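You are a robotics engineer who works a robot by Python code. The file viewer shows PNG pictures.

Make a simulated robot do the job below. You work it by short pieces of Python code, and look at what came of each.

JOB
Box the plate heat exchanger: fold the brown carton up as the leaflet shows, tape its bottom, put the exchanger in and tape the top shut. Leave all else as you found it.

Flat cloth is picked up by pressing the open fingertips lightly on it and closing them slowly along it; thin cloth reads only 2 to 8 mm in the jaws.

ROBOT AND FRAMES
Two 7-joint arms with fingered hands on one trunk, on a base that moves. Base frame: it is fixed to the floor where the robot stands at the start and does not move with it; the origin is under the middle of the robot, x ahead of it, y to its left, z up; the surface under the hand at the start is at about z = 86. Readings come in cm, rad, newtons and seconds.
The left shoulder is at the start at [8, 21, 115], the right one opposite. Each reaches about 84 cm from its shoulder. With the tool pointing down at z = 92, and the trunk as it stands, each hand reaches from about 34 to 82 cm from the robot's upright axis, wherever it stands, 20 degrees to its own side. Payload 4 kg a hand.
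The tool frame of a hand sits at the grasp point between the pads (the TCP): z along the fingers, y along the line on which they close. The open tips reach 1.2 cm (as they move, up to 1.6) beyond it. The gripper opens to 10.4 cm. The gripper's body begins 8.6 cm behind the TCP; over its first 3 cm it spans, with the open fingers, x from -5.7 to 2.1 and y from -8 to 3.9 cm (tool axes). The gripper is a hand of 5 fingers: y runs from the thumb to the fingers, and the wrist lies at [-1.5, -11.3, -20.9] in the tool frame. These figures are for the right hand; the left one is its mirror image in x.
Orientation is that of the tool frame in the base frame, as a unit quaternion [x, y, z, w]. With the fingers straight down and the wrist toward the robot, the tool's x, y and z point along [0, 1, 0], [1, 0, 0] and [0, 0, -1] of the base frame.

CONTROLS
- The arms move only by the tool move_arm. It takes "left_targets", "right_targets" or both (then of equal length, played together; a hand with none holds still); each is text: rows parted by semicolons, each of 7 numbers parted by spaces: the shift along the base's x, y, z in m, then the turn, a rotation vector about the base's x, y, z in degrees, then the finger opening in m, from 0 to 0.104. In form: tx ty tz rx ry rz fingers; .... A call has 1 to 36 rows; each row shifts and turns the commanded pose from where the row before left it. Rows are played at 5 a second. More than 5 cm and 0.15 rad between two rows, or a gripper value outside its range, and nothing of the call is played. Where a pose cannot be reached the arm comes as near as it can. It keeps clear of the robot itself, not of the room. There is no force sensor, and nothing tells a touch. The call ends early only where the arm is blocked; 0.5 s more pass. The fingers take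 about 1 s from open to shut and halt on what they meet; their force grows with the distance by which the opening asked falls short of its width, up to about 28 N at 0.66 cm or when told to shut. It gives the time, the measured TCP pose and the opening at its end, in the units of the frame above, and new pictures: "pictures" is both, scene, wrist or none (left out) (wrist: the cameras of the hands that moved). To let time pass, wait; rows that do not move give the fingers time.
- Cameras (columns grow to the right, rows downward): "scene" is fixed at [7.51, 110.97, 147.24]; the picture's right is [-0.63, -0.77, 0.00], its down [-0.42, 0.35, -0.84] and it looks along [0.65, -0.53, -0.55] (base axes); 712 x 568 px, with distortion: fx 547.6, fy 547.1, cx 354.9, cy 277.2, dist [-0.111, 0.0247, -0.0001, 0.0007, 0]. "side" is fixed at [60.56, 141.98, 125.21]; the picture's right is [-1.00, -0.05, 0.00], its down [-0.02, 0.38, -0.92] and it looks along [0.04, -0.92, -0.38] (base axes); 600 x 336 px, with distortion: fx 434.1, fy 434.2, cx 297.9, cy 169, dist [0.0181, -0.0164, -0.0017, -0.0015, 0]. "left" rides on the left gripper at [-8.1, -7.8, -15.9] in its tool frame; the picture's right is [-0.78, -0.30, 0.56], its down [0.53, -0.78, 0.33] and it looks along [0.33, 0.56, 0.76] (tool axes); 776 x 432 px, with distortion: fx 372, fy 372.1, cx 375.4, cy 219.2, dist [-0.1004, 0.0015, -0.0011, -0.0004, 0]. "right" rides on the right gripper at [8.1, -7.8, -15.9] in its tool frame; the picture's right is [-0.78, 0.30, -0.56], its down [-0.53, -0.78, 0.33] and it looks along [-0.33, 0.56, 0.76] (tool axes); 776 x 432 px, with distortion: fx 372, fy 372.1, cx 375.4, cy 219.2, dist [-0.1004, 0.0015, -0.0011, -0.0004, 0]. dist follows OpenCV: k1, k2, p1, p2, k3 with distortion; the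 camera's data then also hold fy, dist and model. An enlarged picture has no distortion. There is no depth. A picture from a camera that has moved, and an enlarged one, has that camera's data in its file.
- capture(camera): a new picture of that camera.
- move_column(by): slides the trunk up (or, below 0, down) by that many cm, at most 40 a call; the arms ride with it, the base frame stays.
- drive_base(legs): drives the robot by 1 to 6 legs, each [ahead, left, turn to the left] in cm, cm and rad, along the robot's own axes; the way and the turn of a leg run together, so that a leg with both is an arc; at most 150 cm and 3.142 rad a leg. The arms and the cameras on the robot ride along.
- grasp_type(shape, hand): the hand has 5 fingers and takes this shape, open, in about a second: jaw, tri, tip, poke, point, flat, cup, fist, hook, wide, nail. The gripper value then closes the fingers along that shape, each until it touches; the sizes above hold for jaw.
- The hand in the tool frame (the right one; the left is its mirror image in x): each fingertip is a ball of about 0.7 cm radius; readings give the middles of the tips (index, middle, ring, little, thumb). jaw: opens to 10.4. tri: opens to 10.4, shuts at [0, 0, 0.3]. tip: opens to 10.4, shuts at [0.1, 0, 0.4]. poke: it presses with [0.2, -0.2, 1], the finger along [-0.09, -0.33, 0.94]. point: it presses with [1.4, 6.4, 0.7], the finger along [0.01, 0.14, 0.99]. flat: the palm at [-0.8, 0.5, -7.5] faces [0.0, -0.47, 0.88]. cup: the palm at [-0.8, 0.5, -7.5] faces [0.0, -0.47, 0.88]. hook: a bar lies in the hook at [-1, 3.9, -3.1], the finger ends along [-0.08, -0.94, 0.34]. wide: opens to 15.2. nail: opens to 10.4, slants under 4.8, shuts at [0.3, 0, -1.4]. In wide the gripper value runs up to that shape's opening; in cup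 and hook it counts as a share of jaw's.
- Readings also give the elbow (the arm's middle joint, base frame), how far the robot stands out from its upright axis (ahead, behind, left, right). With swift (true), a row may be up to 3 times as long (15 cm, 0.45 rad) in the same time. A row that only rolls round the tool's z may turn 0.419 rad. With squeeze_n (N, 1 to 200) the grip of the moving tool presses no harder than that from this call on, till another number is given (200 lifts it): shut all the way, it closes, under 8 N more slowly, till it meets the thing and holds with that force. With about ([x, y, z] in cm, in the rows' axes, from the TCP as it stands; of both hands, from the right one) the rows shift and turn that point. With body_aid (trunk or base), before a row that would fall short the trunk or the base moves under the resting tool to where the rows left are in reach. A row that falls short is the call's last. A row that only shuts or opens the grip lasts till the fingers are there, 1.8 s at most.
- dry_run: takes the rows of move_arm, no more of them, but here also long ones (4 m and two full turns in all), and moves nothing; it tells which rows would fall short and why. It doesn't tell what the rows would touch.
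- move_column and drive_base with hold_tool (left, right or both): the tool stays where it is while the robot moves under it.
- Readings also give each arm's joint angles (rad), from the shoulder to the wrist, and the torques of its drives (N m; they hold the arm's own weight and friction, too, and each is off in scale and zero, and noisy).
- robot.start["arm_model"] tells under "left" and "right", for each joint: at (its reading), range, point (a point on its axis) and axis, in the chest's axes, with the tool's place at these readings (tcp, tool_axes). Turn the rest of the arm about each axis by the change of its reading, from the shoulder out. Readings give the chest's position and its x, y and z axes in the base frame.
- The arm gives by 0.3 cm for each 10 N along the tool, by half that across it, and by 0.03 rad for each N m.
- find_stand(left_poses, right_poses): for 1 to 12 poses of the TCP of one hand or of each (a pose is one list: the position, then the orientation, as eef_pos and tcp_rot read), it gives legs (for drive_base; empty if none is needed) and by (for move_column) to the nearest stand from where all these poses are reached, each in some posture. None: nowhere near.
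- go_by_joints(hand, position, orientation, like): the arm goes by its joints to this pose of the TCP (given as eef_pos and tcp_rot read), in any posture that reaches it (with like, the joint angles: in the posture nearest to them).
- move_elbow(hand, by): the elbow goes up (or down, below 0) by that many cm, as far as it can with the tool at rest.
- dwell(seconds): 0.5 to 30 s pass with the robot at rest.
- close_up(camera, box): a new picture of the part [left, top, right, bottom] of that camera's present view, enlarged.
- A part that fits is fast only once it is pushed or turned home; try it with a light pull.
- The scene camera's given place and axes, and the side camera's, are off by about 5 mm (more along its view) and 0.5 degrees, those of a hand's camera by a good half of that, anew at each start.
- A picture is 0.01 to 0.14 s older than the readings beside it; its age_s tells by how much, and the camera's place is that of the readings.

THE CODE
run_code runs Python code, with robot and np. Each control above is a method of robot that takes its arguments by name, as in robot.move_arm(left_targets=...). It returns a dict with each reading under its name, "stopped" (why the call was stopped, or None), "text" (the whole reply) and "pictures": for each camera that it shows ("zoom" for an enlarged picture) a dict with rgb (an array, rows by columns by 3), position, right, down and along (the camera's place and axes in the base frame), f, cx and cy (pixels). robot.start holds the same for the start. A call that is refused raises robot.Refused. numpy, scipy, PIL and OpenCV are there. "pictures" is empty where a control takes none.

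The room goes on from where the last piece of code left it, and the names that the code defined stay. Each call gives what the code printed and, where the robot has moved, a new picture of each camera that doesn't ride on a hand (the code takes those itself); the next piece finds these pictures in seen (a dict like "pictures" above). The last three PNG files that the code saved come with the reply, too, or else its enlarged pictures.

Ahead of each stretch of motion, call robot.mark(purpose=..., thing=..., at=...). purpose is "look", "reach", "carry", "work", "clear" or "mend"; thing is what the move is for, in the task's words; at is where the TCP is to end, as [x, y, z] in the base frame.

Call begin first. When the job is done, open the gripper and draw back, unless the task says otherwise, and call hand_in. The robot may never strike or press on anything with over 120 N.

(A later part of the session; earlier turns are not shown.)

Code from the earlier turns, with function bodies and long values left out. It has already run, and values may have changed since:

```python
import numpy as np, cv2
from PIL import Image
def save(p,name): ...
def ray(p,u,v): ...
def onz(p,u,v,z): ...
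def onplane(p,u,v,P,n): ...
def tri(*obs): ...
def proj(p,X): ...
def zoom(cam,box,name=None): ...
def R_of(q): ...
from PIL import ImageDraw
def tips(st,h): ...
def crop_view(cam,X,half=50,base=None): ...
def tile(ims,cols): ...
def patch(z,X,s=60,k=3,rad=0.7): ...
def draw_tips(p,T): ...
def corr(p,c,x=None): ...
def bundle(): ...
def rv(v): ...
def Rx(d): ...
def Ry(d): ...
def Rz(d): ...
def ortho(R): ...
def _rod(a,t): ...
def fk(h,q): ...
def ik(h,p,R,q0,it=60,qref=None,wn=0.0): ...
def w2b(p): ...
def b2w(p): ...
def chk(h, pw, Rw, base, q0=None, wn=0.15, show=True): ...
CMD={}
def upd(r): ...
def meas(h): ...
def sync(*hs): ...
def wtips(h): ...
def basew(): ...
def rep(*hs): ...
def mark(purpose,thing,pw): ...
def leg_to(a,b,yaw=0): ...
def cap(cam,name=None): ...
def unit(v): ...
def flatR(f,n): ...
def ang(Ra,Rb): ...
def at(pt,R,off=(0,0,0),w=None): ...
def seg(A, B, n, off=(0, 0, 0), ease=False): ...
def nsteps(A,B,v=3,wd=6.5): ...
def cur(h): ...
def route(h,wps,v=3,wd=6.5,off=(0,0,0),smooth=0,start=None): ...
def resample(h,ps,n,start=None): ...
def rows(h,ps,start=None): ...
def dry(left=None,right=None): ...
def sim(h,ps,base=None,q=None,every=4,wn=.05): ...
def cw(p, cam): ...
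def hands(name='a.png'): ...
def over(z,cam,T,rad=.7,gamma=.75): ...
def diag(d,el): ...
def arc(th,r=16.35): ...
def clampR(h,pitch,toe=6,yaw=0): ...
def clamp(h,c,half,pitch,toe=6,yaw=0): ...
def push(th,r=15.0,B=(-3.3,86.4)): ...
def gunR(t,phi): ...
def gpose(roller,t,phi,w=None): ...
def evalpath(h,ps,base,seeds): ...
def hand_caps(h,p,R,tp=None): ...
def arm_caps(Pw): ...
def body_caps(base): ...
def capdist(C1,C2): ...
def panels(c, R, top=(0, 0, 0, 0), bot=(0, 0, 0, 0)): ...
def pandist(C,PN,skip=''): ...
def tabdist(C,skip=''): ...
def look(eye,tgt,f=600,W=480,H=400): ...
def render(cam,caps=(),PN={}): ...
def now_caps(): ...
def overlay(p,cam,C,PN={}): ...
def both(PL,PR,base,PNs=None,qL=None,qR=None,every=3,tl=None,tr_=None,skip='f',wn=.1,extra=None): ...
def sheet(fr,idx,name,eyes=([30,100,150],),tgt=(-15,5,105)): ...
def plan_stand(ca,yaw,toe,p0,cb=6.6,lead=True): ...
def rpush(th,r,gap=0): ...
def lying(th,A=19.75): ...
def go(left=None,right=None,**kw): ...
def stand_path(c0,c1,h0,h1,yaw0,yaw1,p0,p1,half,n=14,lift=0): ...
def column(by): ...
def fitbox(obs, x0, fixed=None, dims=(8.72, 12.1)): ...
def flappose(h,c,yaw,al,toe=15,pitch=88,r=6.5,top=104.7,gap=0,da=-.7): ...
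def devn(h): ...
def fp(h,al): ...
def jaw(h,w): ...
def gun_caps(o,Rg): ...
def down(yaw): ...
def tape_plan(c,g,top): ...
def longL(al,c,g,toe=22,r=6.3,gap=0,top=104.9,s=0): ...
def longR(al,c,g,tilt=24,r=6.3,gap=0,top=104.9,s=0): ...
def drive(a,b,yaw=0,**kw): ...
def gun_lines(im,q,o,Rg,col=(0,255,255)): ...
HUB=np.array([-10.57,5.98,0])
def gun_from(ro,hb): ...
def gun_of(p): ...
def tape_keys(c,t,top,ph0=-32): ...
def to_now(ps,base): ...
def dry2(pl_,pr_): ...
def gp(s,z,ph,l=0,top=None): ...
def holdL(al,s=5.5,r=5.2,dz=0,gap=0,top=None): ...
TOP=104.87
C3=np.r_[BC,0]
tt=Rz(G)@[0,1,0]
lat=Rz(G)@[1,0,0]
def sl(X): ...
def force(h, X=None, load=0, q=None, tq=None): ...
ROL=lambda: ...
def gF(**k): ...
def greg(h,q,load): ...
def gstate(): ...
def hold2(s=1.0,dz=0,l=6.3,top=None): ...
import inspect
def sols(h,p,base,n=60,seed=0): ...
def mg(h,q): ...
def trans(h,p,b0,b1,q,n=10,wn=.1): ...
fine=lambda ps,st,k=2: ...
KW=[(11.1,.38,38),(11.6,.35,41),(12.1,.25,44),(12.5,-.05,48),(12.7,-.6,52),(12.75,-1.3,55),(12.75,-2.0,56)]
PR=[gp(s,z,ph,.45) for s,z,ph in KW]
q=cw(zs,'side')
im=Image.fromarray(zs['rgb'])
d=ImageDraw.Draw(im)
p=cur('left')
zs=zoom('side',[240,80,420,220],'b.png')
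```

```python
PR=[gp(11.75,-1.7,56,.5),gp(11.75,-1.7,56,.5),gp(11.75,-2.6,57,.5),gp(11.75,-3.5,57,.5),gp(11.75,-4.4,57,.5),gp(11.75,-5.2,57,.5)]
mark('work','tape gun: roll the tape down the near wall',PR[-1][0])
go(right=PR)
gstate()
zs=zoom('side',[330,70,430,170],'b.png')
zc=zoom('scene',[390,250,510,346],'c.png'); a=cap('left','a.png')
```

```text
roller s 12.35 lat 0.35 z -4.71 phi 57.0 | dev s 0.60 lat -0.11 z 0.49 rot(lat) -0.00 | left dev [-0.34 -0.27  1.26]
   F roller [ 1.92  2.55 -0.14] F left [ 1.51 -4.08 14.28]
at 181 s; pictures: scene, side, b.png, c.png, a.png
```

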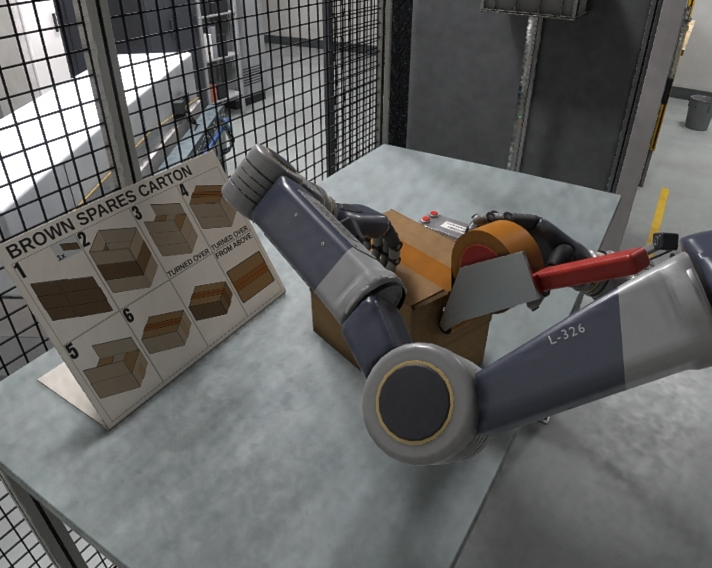

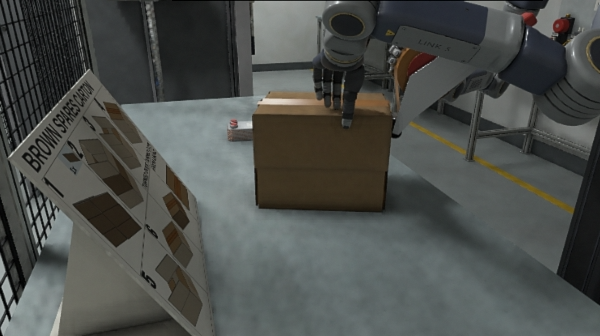

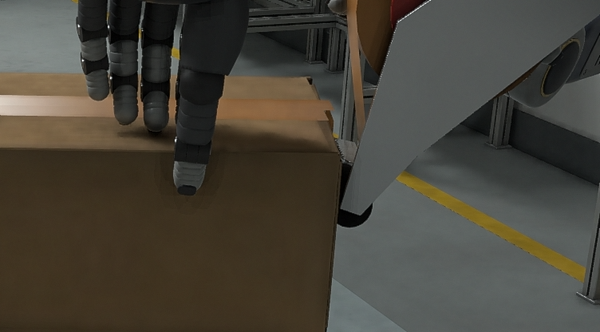

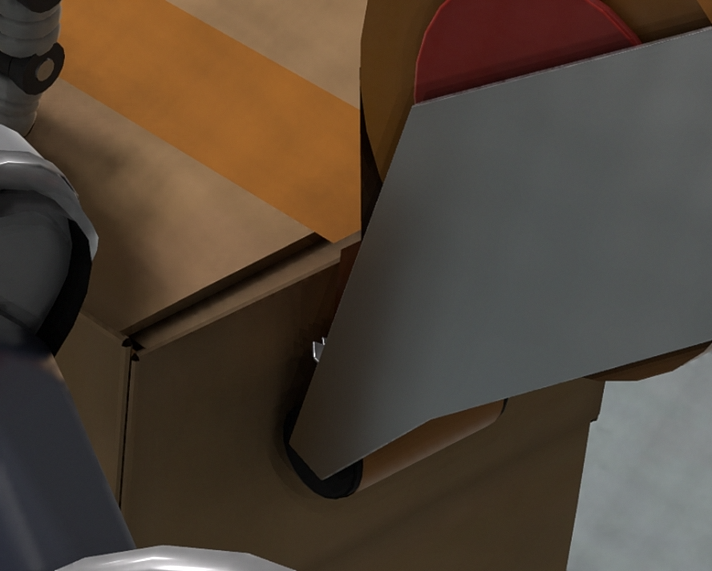

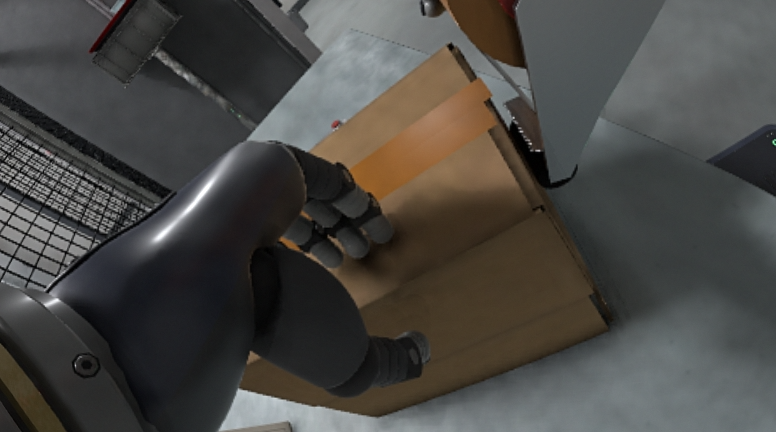

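```python
def br(z,name,g=.55):
    im=Image.fromarray(z['rgb'].astype(np.uint8)).point(lambda x:int(255*(x/255)**g)); 
    if name: im.save(name)
    return im
br(zc,'a.png')
PR=[gp(11.6,-6.0,57,.5),gp(11.6,-6.8,57,.5),gp(11.6,-7.6,57,.5)]
mark('work','tape gun: roll the tape down the near wall',PR[-1][0])
go(right=PR)
gstate()
zs=zoom('side',[330,70,450,190]);br(zs,'b.png',.7)
zc=zoom('scene',[400,270,500,350]);br(zc,'c.png')
```

```text
roller s 12.33 lat 0.39 z -7.29 phi 56.6 | dev s 0.65 lat -0.09 z 0.35 rot(lat) 0.39 | left dev [-0.33 -0.28  1.3 ]
   F roller [ 3.01  2.97 -0.11] F left [ 2.   -4.37 14.66]
at 182 s; pictures: scene, side, a.png, b.png, c.png
```

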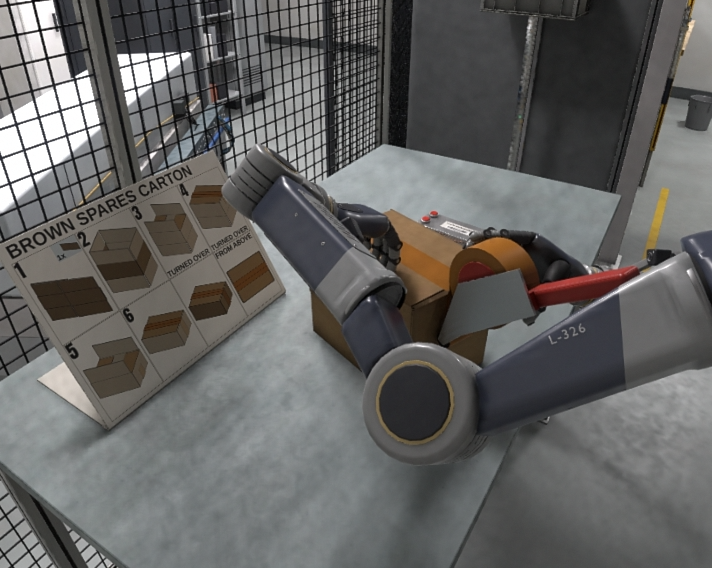

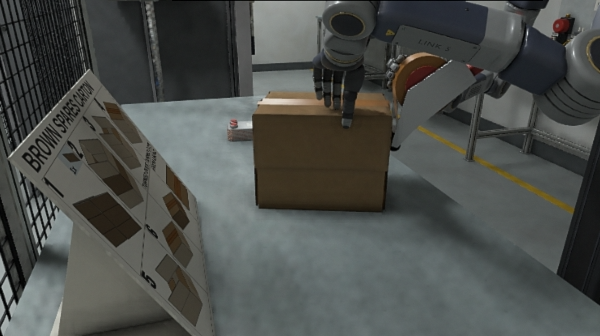

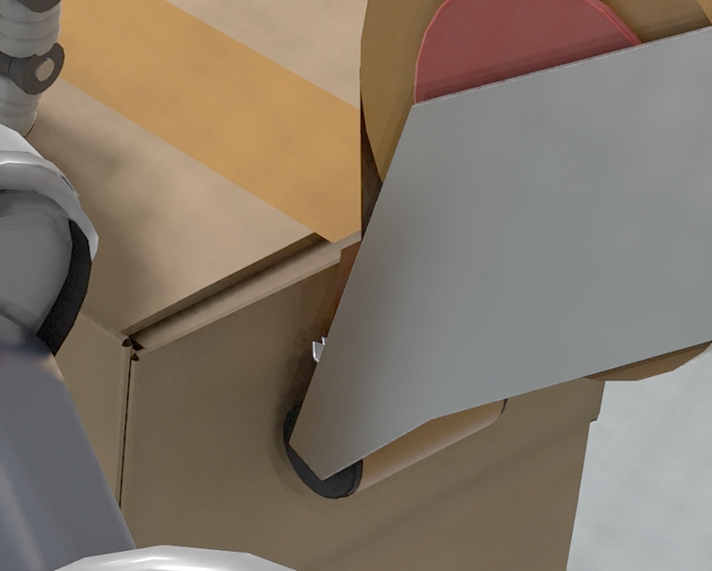

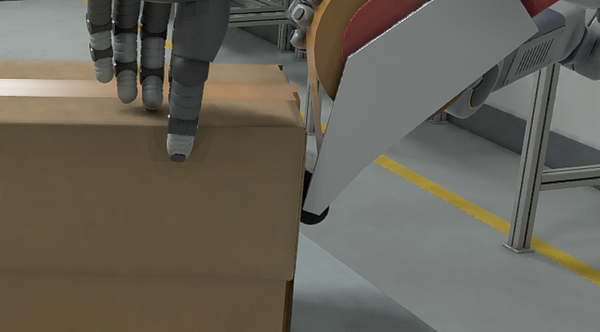

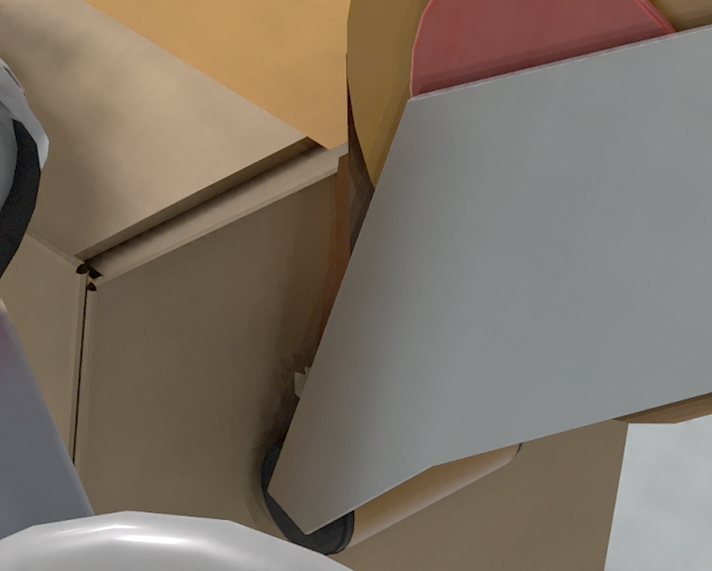

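```python
PR=[gp(11.65,-7.6,ph,.5) for ph in (53,49,45,42,39.5)]
mark('work','tape gun: tip the blade into the tape to cut it',PR[-1][0])
go(right=PR)
gstate()
zs=zoom('side',[350,90,430,170]);br(zs,'b.png',.7)
zc=zoom('scene',[400,270,500,350]);br(zc,'c.png'); a=cap('left','a.png')
```

```text
roller s 12.42 lat 0.31 z -6.98 phi 39.3 | dev s 0.72 lat -0.18 z 0.63 rot(lat) 0.21 | left dev [-0.16 -0.22  1.3 ]
   F roller [3.51 2.76 3.47] F left [ 5.94 -4.78 13.2 ]
at 184 s; pictures: scene, side, b.png, c.png, a.png
```

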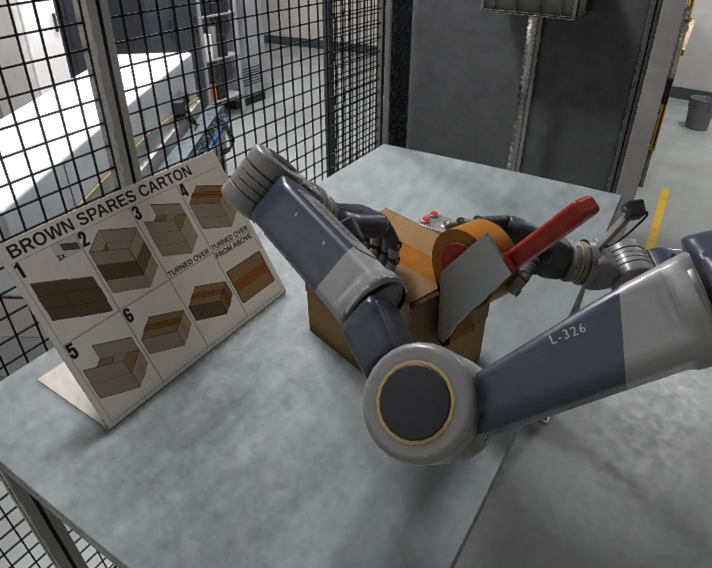

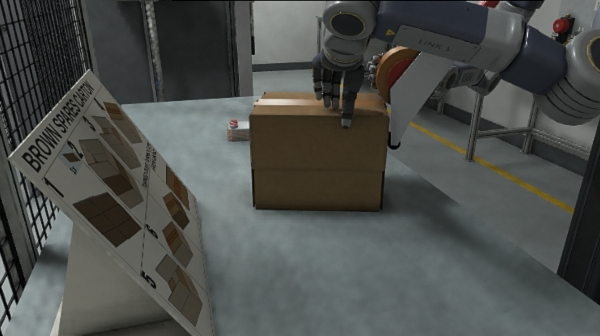

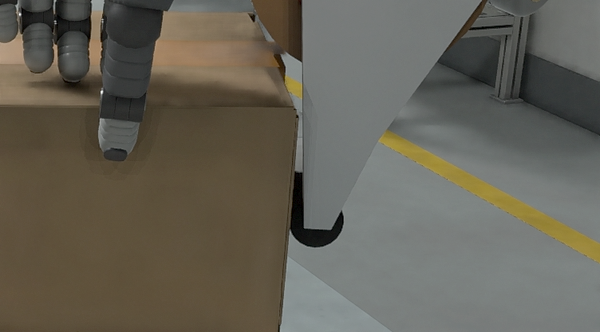

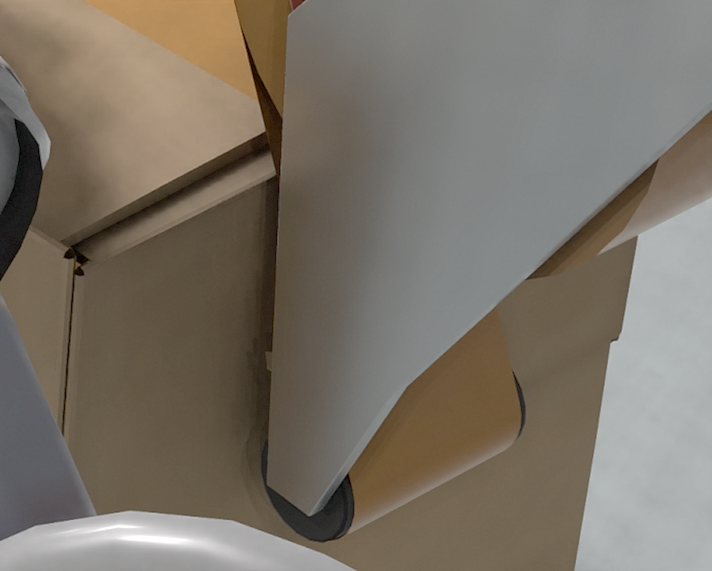

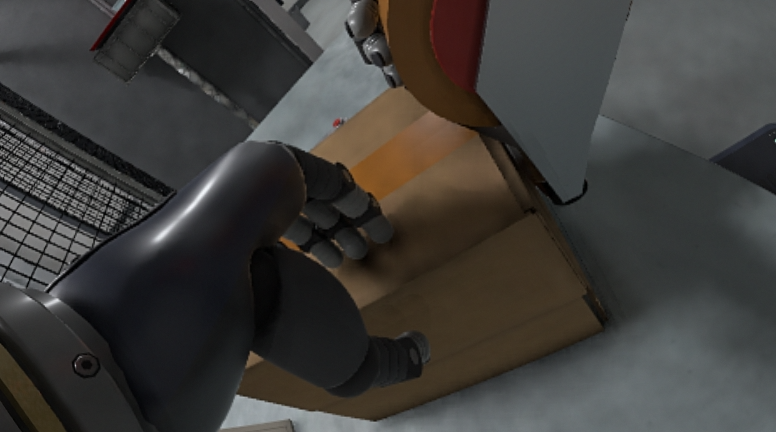

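```python
PR=[gp(12.4,-7.8,39.5,.5),gp(13.4,-8.1,39.5,.5),gp(14.6,-8.4,39.5,.5)]
mark('clear','tape gun: draw it off the cut tape',PR[-1][0])
go(right=PR)
gstate()
zs=zoom('side',[350,90,450,170]);br(zs,'b.png',.7)
zc=zoom('scene',[400,270,500,350]);br(zc,'c.png'); a=cap('left','a.png')
```

```text
roller s 14.74 lat 0.37 z -7.94 phi 40.3 | dev s 0.32 lat -0.07 z 0.44 rot(lat) -0.78 | left dev [-0.15 -0.18  1.37]
   F roller [ 0.42 -1.28  0.3 ] F left [ 5.33 -5.27 14.57]
at 185 s; pictures: scene, side, b.png, c.png, a.png
```

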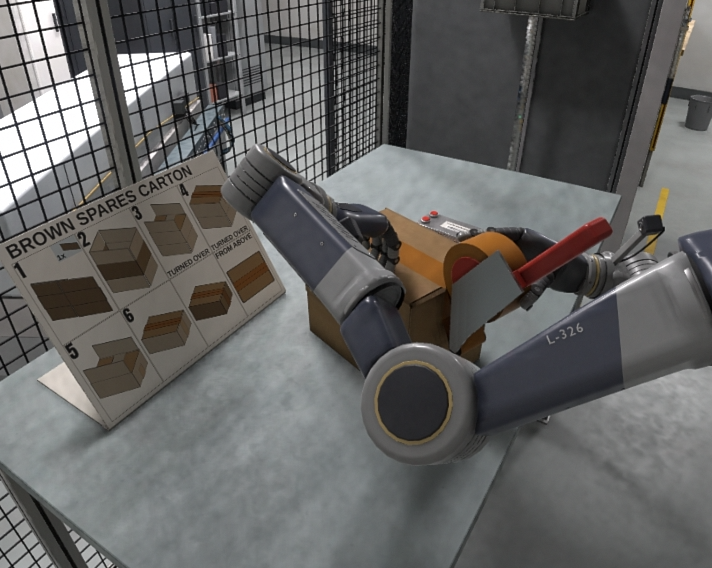

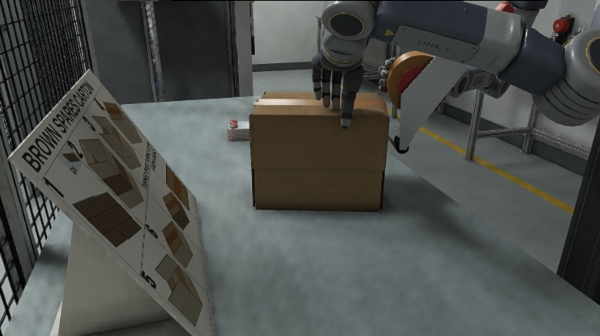

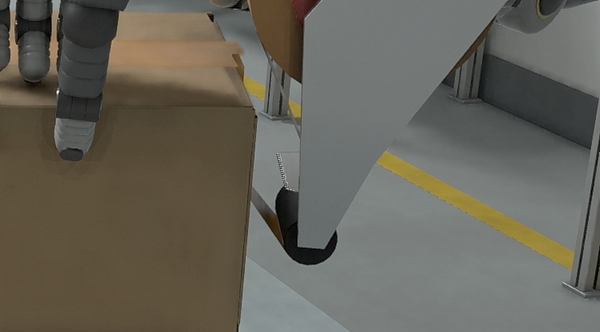

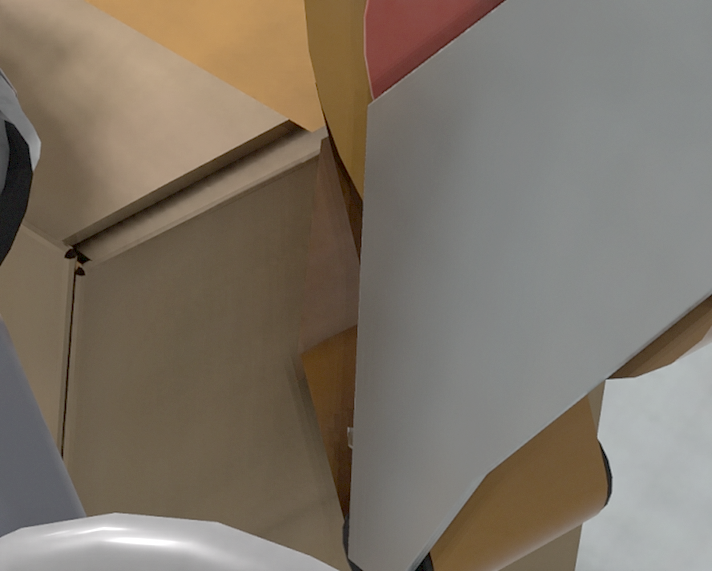

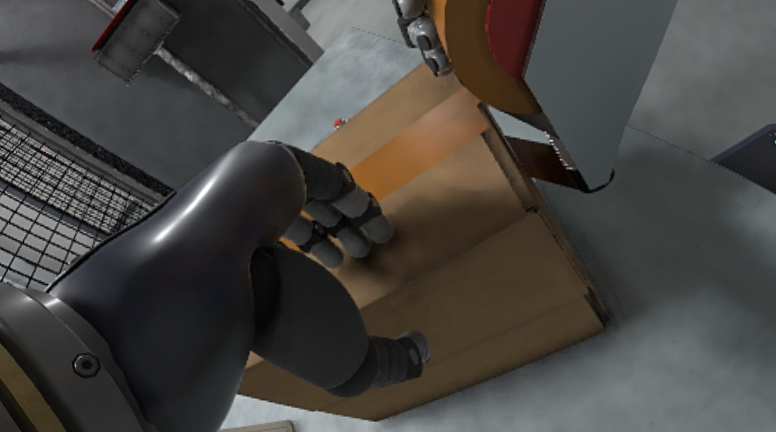

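```python
zs=zoom('side',[372,112,428,162]); qs=cw(zs,'side'); og,Rg=gun_of(meas('right'))
im1=gun_lines(br(zs,None,.7),qs,og,Rg); im1.save('b.png')
zc=zoom('scene',[410,280,490,360]); qc=cw(zc,'scene'); im2=gun_lines(br(zc,None),qc,og,Rg); im2.save('c.png')
zl=zoom('left',[470,80,640,220]); ql=cw(zl,'left'); im3=gun_lines(br(zl,None),ql,og,Rg); im3.save('a.png')
print(im1.size,im2.size,im3.size)
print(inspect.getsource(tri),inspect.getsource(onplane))
```

```text
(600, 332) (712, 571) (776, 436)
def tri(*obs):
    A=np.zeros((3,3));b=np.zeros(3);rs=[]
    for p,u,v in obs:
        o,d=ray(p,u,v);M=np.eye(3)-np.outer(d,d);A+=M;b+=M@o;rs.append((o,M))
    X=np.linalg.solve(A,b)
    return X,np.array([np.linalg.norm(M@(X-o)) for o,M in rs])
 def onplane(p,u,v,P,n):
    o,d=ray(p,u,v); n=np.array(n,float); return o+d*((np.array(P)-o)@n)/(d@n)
at 185 s; pictures: b.png, c.png, a.png
```

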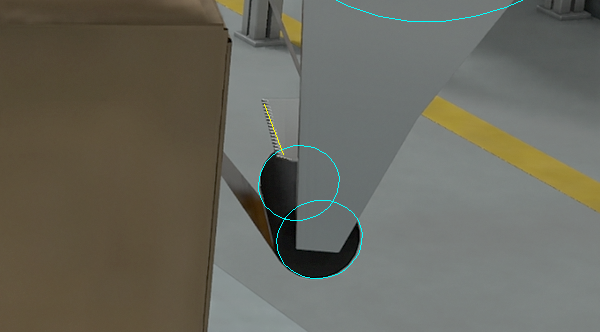

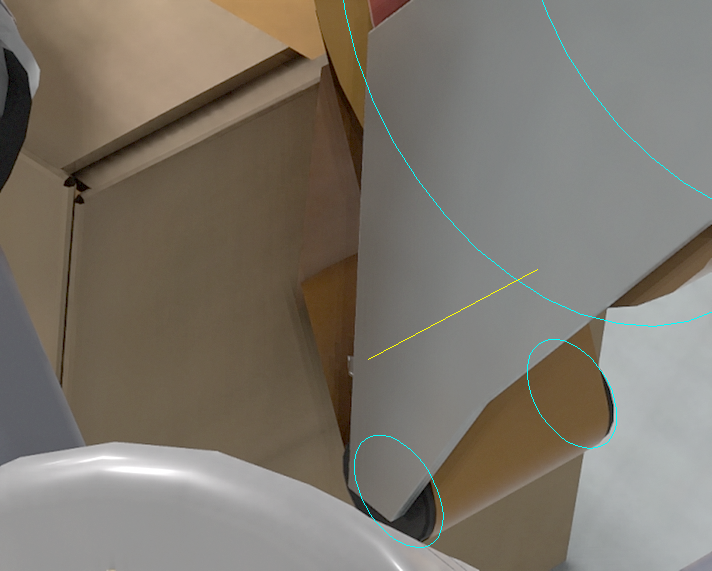

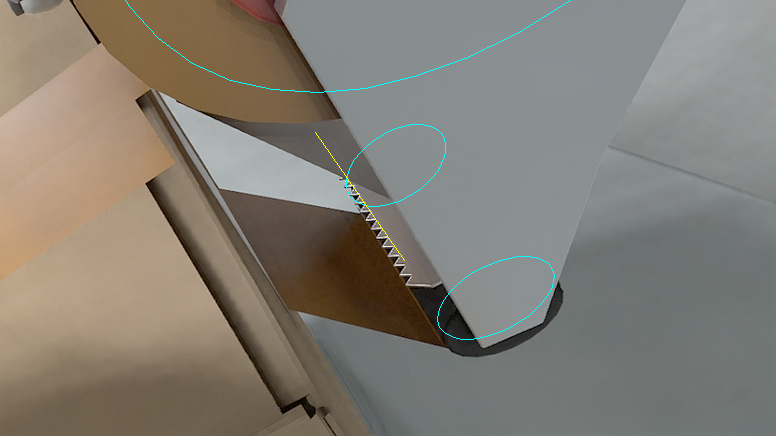

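```python
X,e=tri((qc,80,198),(qs,229,39),(ql,312,412)); print('wall top-left corner',sl(X),e)
Xc=X
for nm,(u,v) in dict(anchor=(302,286),legtop=(322,85),legtop2=(323,68),flapend=(290,48)).items():
    print(nm,[sl(onplane(qc,u,v,Xc+tt*ds,tt)).round(2) for ds in(0,.2)])
X,e=tri((qc,349,357),(qs,281,158),(ql,408,285)); print('blade near',sl(X),e,'gun frame',Rg.T@(X-og))
X,e=tri((qs,262,100),(ql,340,179)); print('blade far',sl(X),e,'gun frame',Rg.T@(X-og))
X,e=tri((qc,392,520),(qs,340,252),(ql,543,323)); print('plate corner',sl(X),e,'gun frame',Rg.T@(X-og))
X,e=tri((qc,350,487),(qs,297,249),(ql,483,347)); print('plate corner2',sl(X),e,'gun frame',Rg.T@(X-og))
print(sl(og))
zs2=zoom('side',[340,20,520,170]); q2=cw(zs2,'side'); gun_lines(br(zs2,None,.7),q2,og,Rg).save('b.png')
```

```text
wall top-left corner [10.95  8.61 -0.48] [0.13 0.05 0.16]
anchor [array([10.95,  2.08, -5.53]), array([11.15,  2.3 , -5.3 ])]
legtop [array([10.95,  2.13, -0.57]), array([11.15,  2.36, -0.36])]
legtop2 [array([10.95,  2.16, -0.16]), array([11.15,  2.38,  0.05])]
flapend [array([10.95,  3.15,  0.72]), array([11.15,  3.37,  0.92])]
blade near [13.34  3.3  -5.37] [0.14 0.03 0.13] gun frame [-1.07  2.73 -2.92]
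blade far [13.19  0.62 -4.52] [0.12 0.12] gun frame [-1.6   3.4  -0.24]
plate corner [15.23  3.73 -8.01] [0.16 0.03 0.17] gun frame [-0.27 -0.42 -3.35]
plate corner2 [14.04  3.66 -7.99] [0.13 0.03 0.14] gun frame [ 0.49  0.51 -3.28]
[14.74  0.37 -7.94]
at 185 s; pictures: b.png
```

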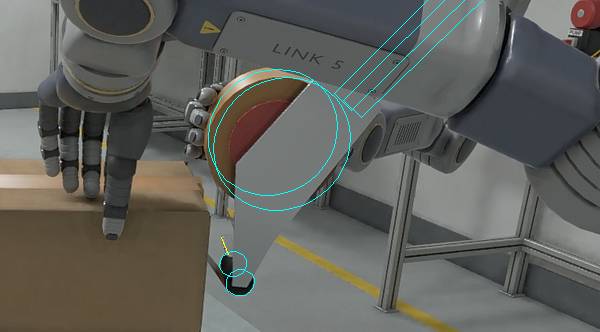

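```python
tg=np.array([Rg.T@(x-og) for x in wtips('right')]); print(tg.round(1))
for ph,z in((43,-8.4),(39,-8.2)):
    o_,R_=gun_of(gp(12.4,z,ph,.4)); print(np.array([sl(o_+R_@x) for x in tg]).round(1).tolist())
PR=[gp(13.4,-8.7,43,.3),gp(12.4,-8.85,45,.3),gp(11.95,-8.85,45,.3),gp(11.95,-8.8,42.5,.3),gp(12.0,-8.75,40,.3),gp(12.05,-8.7,38.5,.3)]
mark('mend','tape gun: cut the tape with the blade just below its stuck end',PR[-1][0])
go(right=PR)
gstate()
zs=zoom('side',[362,102,428,162]);br(zs,'b.png',.7)
zc=zoom('scene',[400,270,500,350]);br(zc,'c.png'); zl=zoom('left',[450,80,640,220]); br(zl,'a.png')
```

```text
[[ -9.1  12.8   0.2]
 [ -7.7  11.7   0. ]
 [ -6.2  10.8   0.3]
 [ -4.9  10.2   2.2]
 [-13.5   1.3   0.2]]
[[9.3, 0.2, 7.0], [9.1, 0.4, 5.2], [8.7, 0.1, 3.6], [8.3, -1.8, 2.1], [20.7, 0.2, 2.4]]
[[8.2, 0.2, 6.9], [8.1, 0.4, 5.1], [7.9, 0.1, 3.5], [7.6, -1.8, 2.0], [19.9, 0.2, 3.1]]
roller s 12.87 lat 0.38 z -8.12 phi 39.0 | dev s 0.93 lat 0.01 z 0.57 rot(lat) -0.49 | left dev [-0.35 -0.23  1.35]
   F roller [1.46 5.54 4.13] F left [ 4.92 -3.53 13.82]
at 187 s; pictures: scene, side, b.png, c.png, a.png
```

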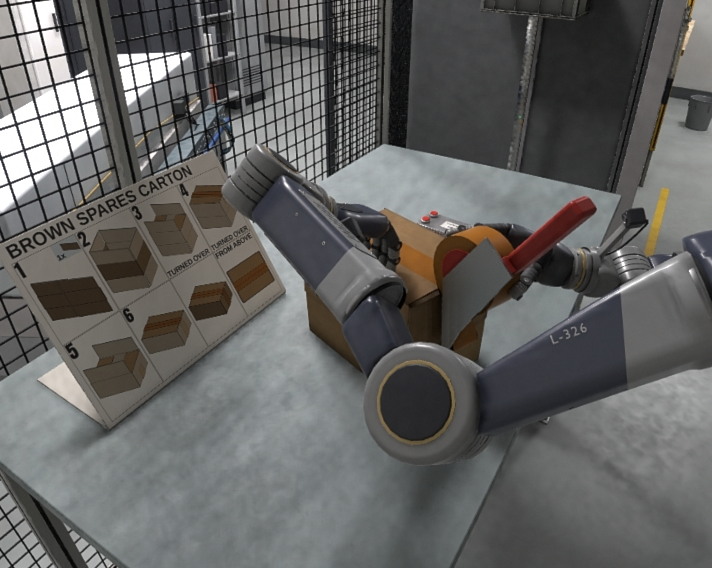

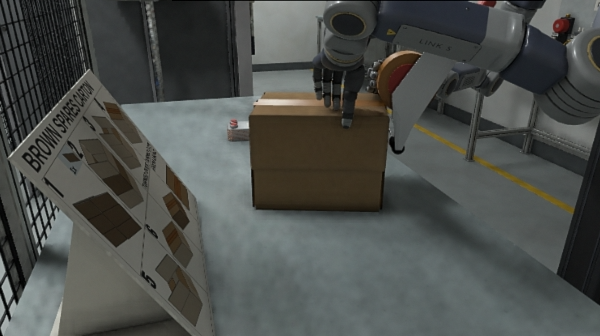

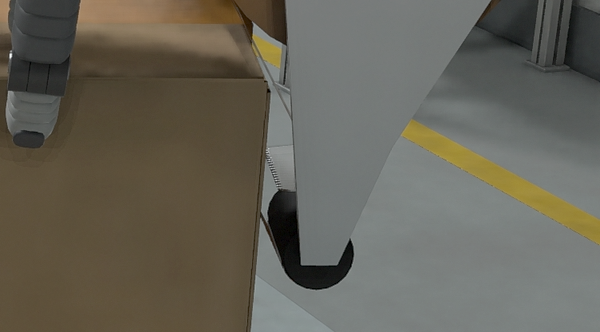

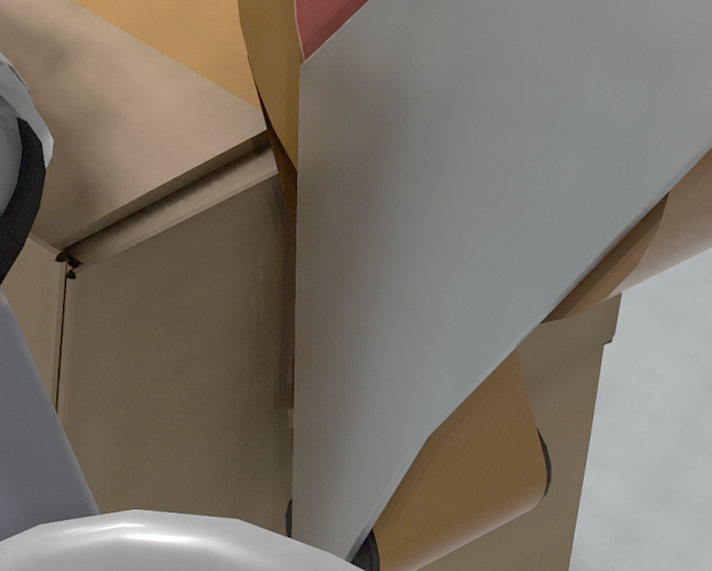

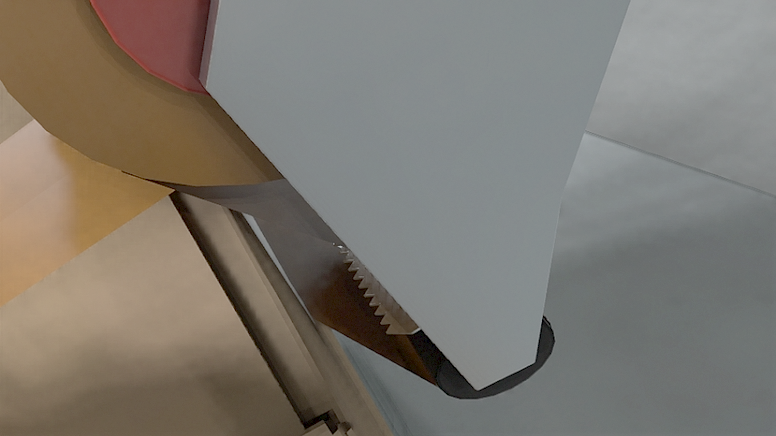

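```python
og,Rg=gun_of(meas('right'))
zs=zoom('side',[355,60,425,125]); q=cw(zs,'side'); im=over(zs,'side',wtips('right')); gun_lines(im,q,og,Rg).save('b.png')
r=cap('right'); zr=zoom('right',[380,150,776,432]); tile([br(r,None,.7),br(zr,None,.6)],1).save('a.png')
zl=zoom('left',[330,0,600,190]); ql=cw(zl,'left'); im=over(zl,'left',wtips('right'),gamma=.6); im.save('c.png')
print(np.array([sl(x) for x in wtips('right')]).round(1))
C=hand_caps('right',*meas('right')[:2])
for a_,b_,r_,n_ in C: print(n_,sl(a_).round(1),sl(b_).round(1),r_)
```

```text
[[ 8.7  0.1  6.8]
 [ 8.7  0.5  5.2]
 [ 8.6  0.2  3.5]
 [ 7.9 -2.   2.1]
 [20.6  0.   3.6]]
f [12.1 -7.   6.1] [ 8.4 -5.3  7.2] 0.9
f [ 8.4 -5.3  7.2] [ 5.8 -2.1  8.1] 0.75
f [11.4 -6.8  4.4] [ 7.7 -4.4  5.4] 0.9
f [ 7.7 -4.4  5.4] [ 3.9 -2.   6.5] 0.75
f [11.3 -7.   2.6] [ 7.5 -5.   3.4] 0.9
f [ 7.5 -5.   3.4] [ 4.2 -2.4  4.1] 0.75
f [11.4 -7.4  0.8] [ 7.5 -7.1  1.3] 0.9
f [ 7.5 -7.1  1.3] [ 5.9 -3.4  1.3] 0.75
f [17.6 -9.6  5. ] [13.9 -7.2  7.6] 1.6
f [13.9 -7.2  7.6] [10.1 -4.8 10.2] 0.85
p [12.4 -7.4  5.3] [ 17.9 -11.2   3.6] 1.7
p [11.8 -7.6  1.3] [ 17.2 -11.2   0.9] 1.7
w [ 19.9 -13.9   1.7] [ 25.  -20.9   0.3] 4.0
c [ 24.  -16.1  10.6] [ 24.7 -17.4  10.4] 2.4
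c [ 25.1 -18.2  10.1] [ 23.6 -18.1   4.3] 0.8
at 187 s; pictures: b.png, a.png, c.png
```

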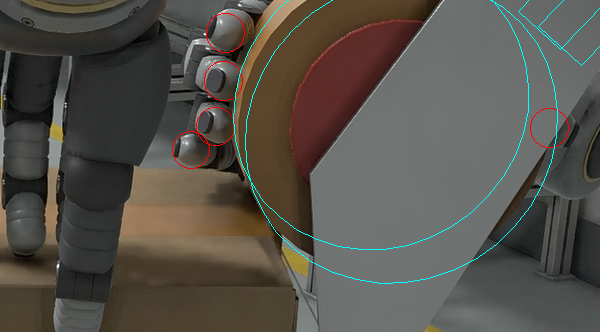

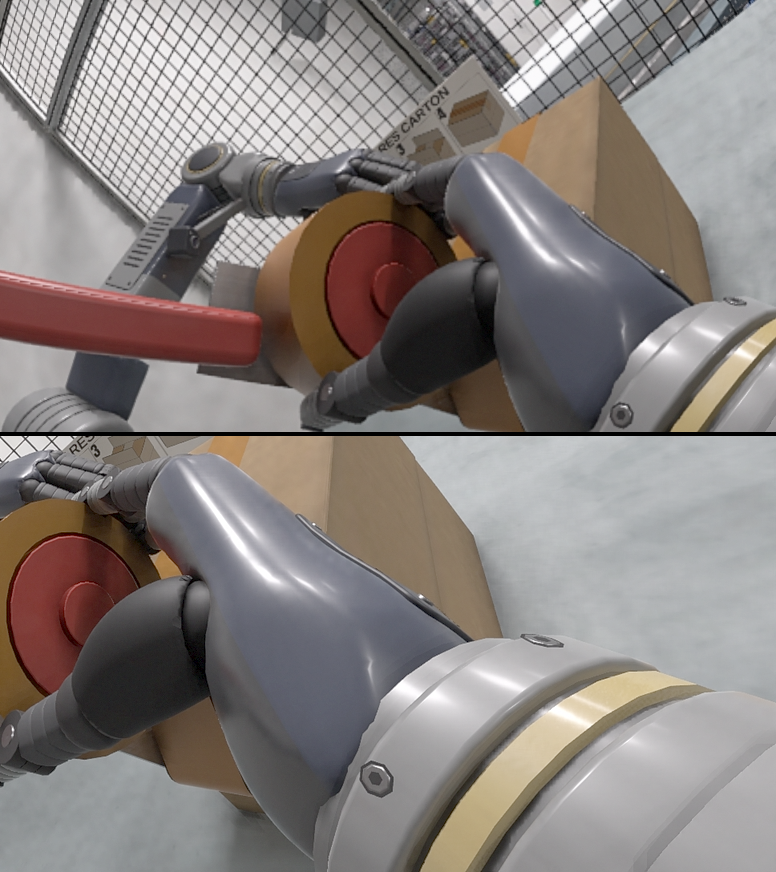

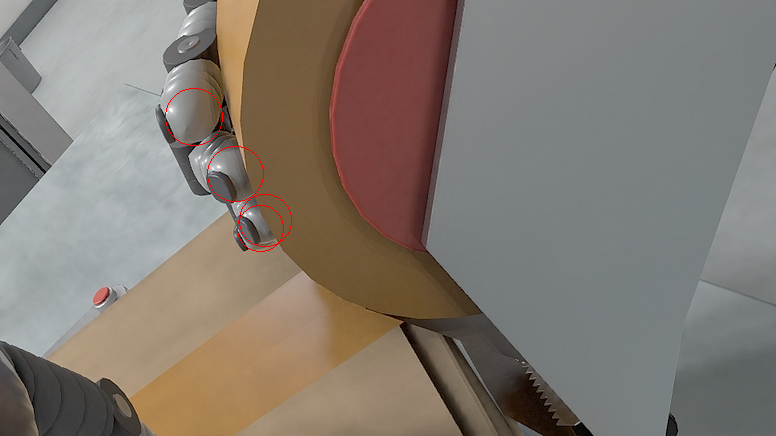

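```python
def gq(s,z,ph,l=0,ro=0,ya=0,top=None):
    p=gp(s,z,ph,l,top); o=C3+tt*s+lat*l+[0,0,(TOP if top is None else top)+z]; D=Rz(ya)@rv(tt*ro)
    return (o+D@(p[0]-o),D@p[1],p[2])
print(sl(gq(12,-8,39,0,4)[0]),sl(gq(12,-8,39,0,-4)[0]), sl(gq(12,-8,39,0,4)[0]+gq(12,-8,39,0,4)[1]@[0,0,-8]),sl(gq(12,-8,39,0,0)[0]+gq(12,-8,39,0,0)[1]@[0,0,-8]))
```

```text
[13.67  0.56  4.98] [13.67 -1.25  4.93] [13.7  -7.42  5.45] [13.7  -8.34  4.9 ]
at 187 s; pictures: none, as the robot has not moved
```

```python
PR=[gq(12.4,-8.3,40,.2,3),gq(12.1,-8.2,39.5,.1,5),gq(11.75,-8.2,39,.1,5),gq(11.5,-8.25,38.5,.1,5)]
mark('mend','tape gun: bring the blade onto the tape at the end of the leg',PR[-1][0])
go(right=PR)
gstate()
zs=zoom('side',[362,92,428,162]);br(zs,'b.png',.7)
zc=zoom('scene',[400,270,500,350]);br(zc,'c.png'); zl=zoom('left',[450,80,640,220]); br(zl,'a.png')
```

```text
roller s 12.39 lat -0.02 z -7.72 phi 38.8 | dev s 0.93 lat -0.18 z 0.53 rot(lat) -0.17 | left dev [-0.31 -0.22  1.34]
   F roller [4.09 1.75 4.87] F left [ 5.41 -2.59 13.48]
at 188 s; pictures: scene, side, b.png, c.png, a.png
```

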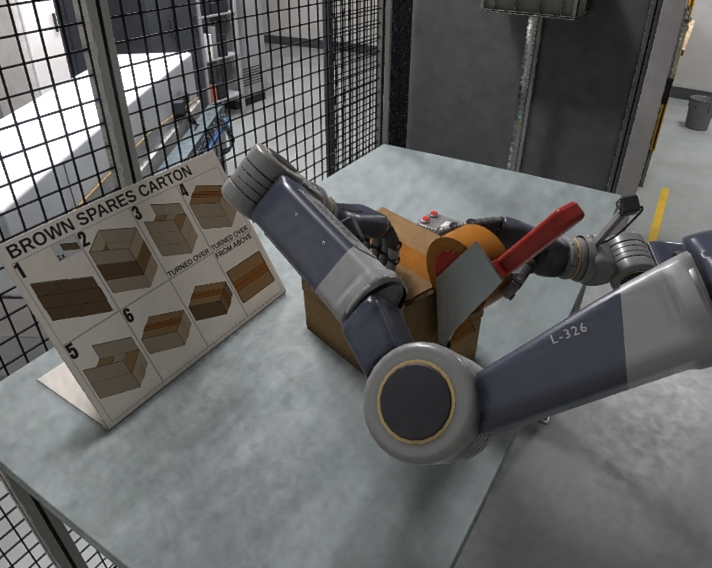

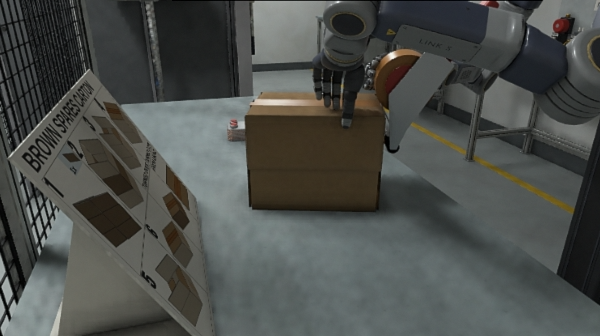

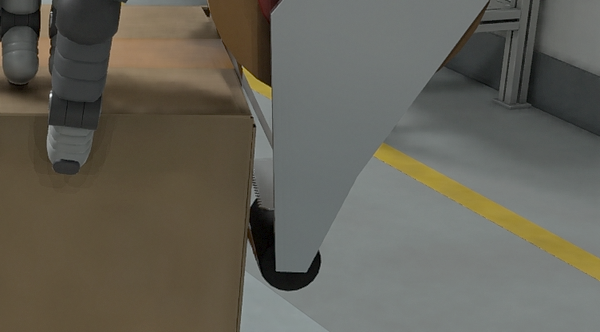

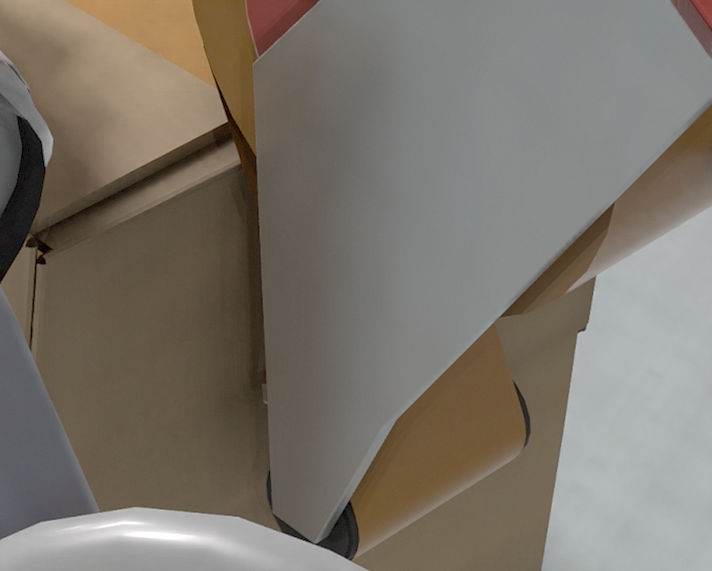

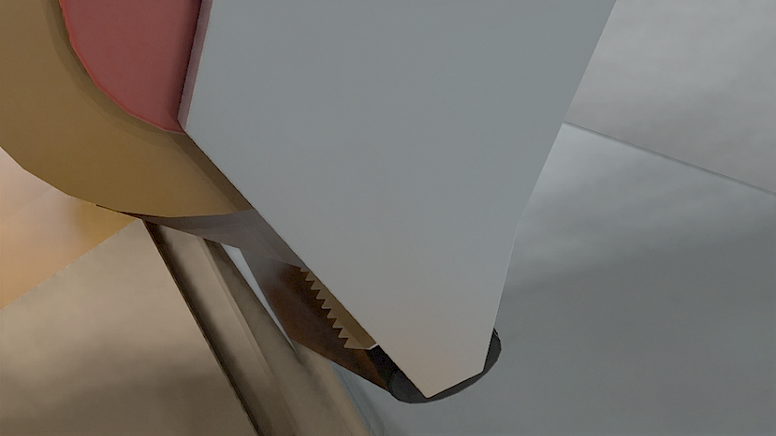

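```python
og,Rg=gun_of(meas('right'))
zs=zoom('side',[355,75,425,125]); qs=cw(zs,'side'); gun_lines(br(zs,None,.7),qs,og,Rg).save('b.png')
zc=zoom('scene',[400,220,520,330]); qc=cw(zc,'scene'); gun_lines(br(zc,None,.6),qc,og,Rg).save('c.png')
zl=zoom('left',[380,20,640,230]); ql=cw(zl,'left'); gun_lines(br(zl,None,.6),ql,og,Rg).save('a.png')
```

```text
at 188 s; pictures: b.png, c.png, a.png
```

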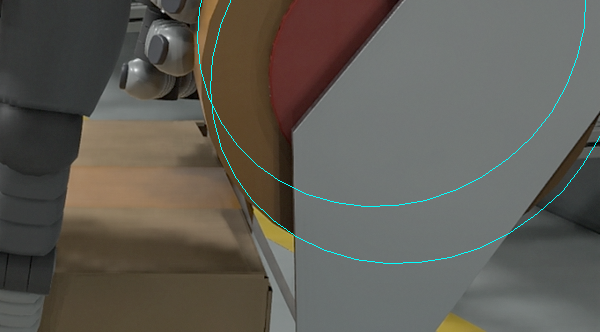

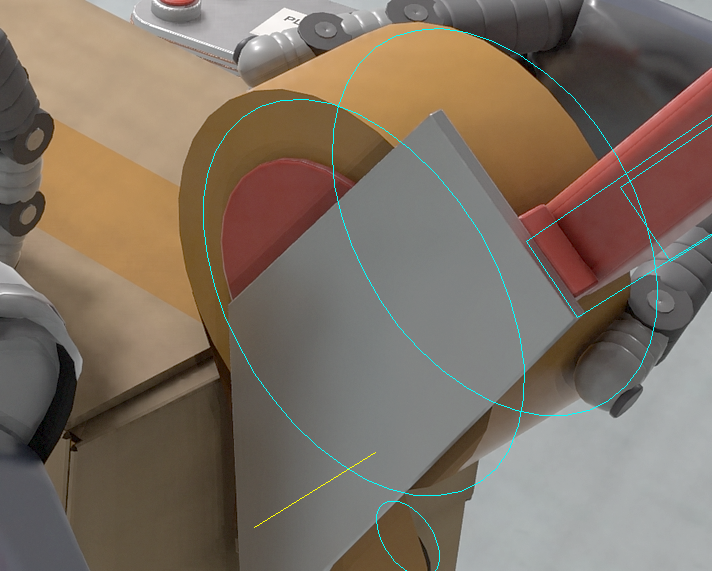

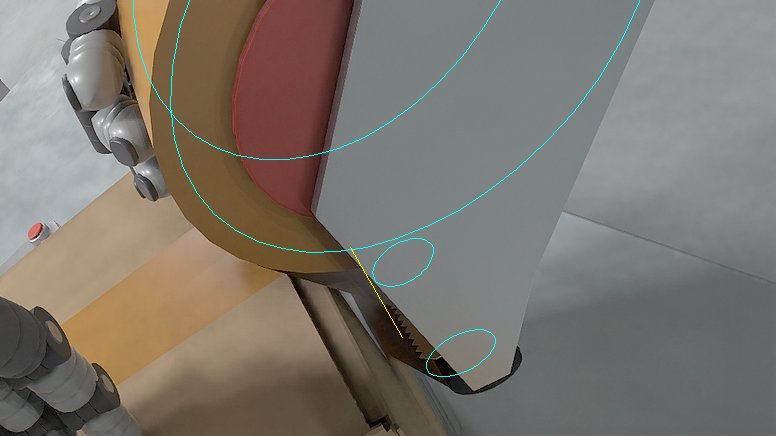

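```python
X,e=tri((qs,269,288),(qc,73,447),(ql,386,429)); print('wall corner',sl(X),e)
X,e=tri((qs,243,209),(qc,207,350),(ql,291,277)); print('flap end',sl(X),e,'gun',Rg.T@(X-og), np.linalg.norm((Rg.T@(X-og))[:2]-HUB[:2]))
X,e=tri((qs,293,131),(qc,230,303),(ql,315,214)); print('plate corner',sl(X),e,'gun',Rg.T@(X-og))
# roll rim on the plane Z=-2.85
for q_,pts in((qs,[(212,70),(220,140),(250,200),(290,235)]),(qc,[(180,230),(200,110),(275,90),(200,320)]),(ql,[(152,110),(190,222),(270,268),(330,272)])):
    P_=np.array([Rg.T@(onplane(q_,u,v,og+Rg@[0,0,-2.85],Rg[:,2])-og) for u,v in pts]); print(np.linalg.norm(P_[:,:2]-HUB[:2],axis=1))
print(sl(og),sl(og+Rg@HUB))
```

```text
wall corner [10.18  8.96 -0.49] [0.1  0.13 0.21]
flap end [9.79 3.73 0.32] [0.21 0.09 0.28] gun [-4.85  7.26 -3.04] 5.857742581083817
plate corner [11.07  4.45  2.61] [0.02 0.06 0.07] gun [-7.48  7.72 -3.58]
[5.49 5.44 5.46 5.41]
[5.89 6.21 5.81 5.96]
[5.93 5.96 5.88 5.82]
[12.39 -0.02 -7.72] [14.33  0.96  4.23]
at 188 s; pictures: none, as the robot has not moved
```

```python
PR=[gq(11.4,-8.2,44,.0,4),gq(10.9,-8.3,48.5,.0,3),gq(10.6,-8.6,49.5,0,3),gq(10.55,-9.1,49.5,0,3),gq(10.55,-9.6,49,0,3),gq(10.55,-9.7,48,0,3)]
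mark('mend','tape gun: draw the strip down past the blade',PR[-1][0])
go(right=PR)
gstate()
zs=zoom('side',[352,92,428,168]);br(zs,'b.png',.7)
zc=zoom('scene',[400,270,500,350]);br(zc,'c.png'); zl=zoom('left',[450,80,640,220]); br(zl,'a.png')
```

```text
roller s 11.22 lat -0.06 z -8.94 phi 49.1 | dev s 0.90 lat -0.21 z 0.69 rot(lat) -1.03 | left dev [-0.32 -0.3   1.25]
   F roller [-1.95  9.25  6.17] F left [ 4.62 -5.51 13.72]
at 190 s; pictures: scene, side, b.png, c.png, a.png
```

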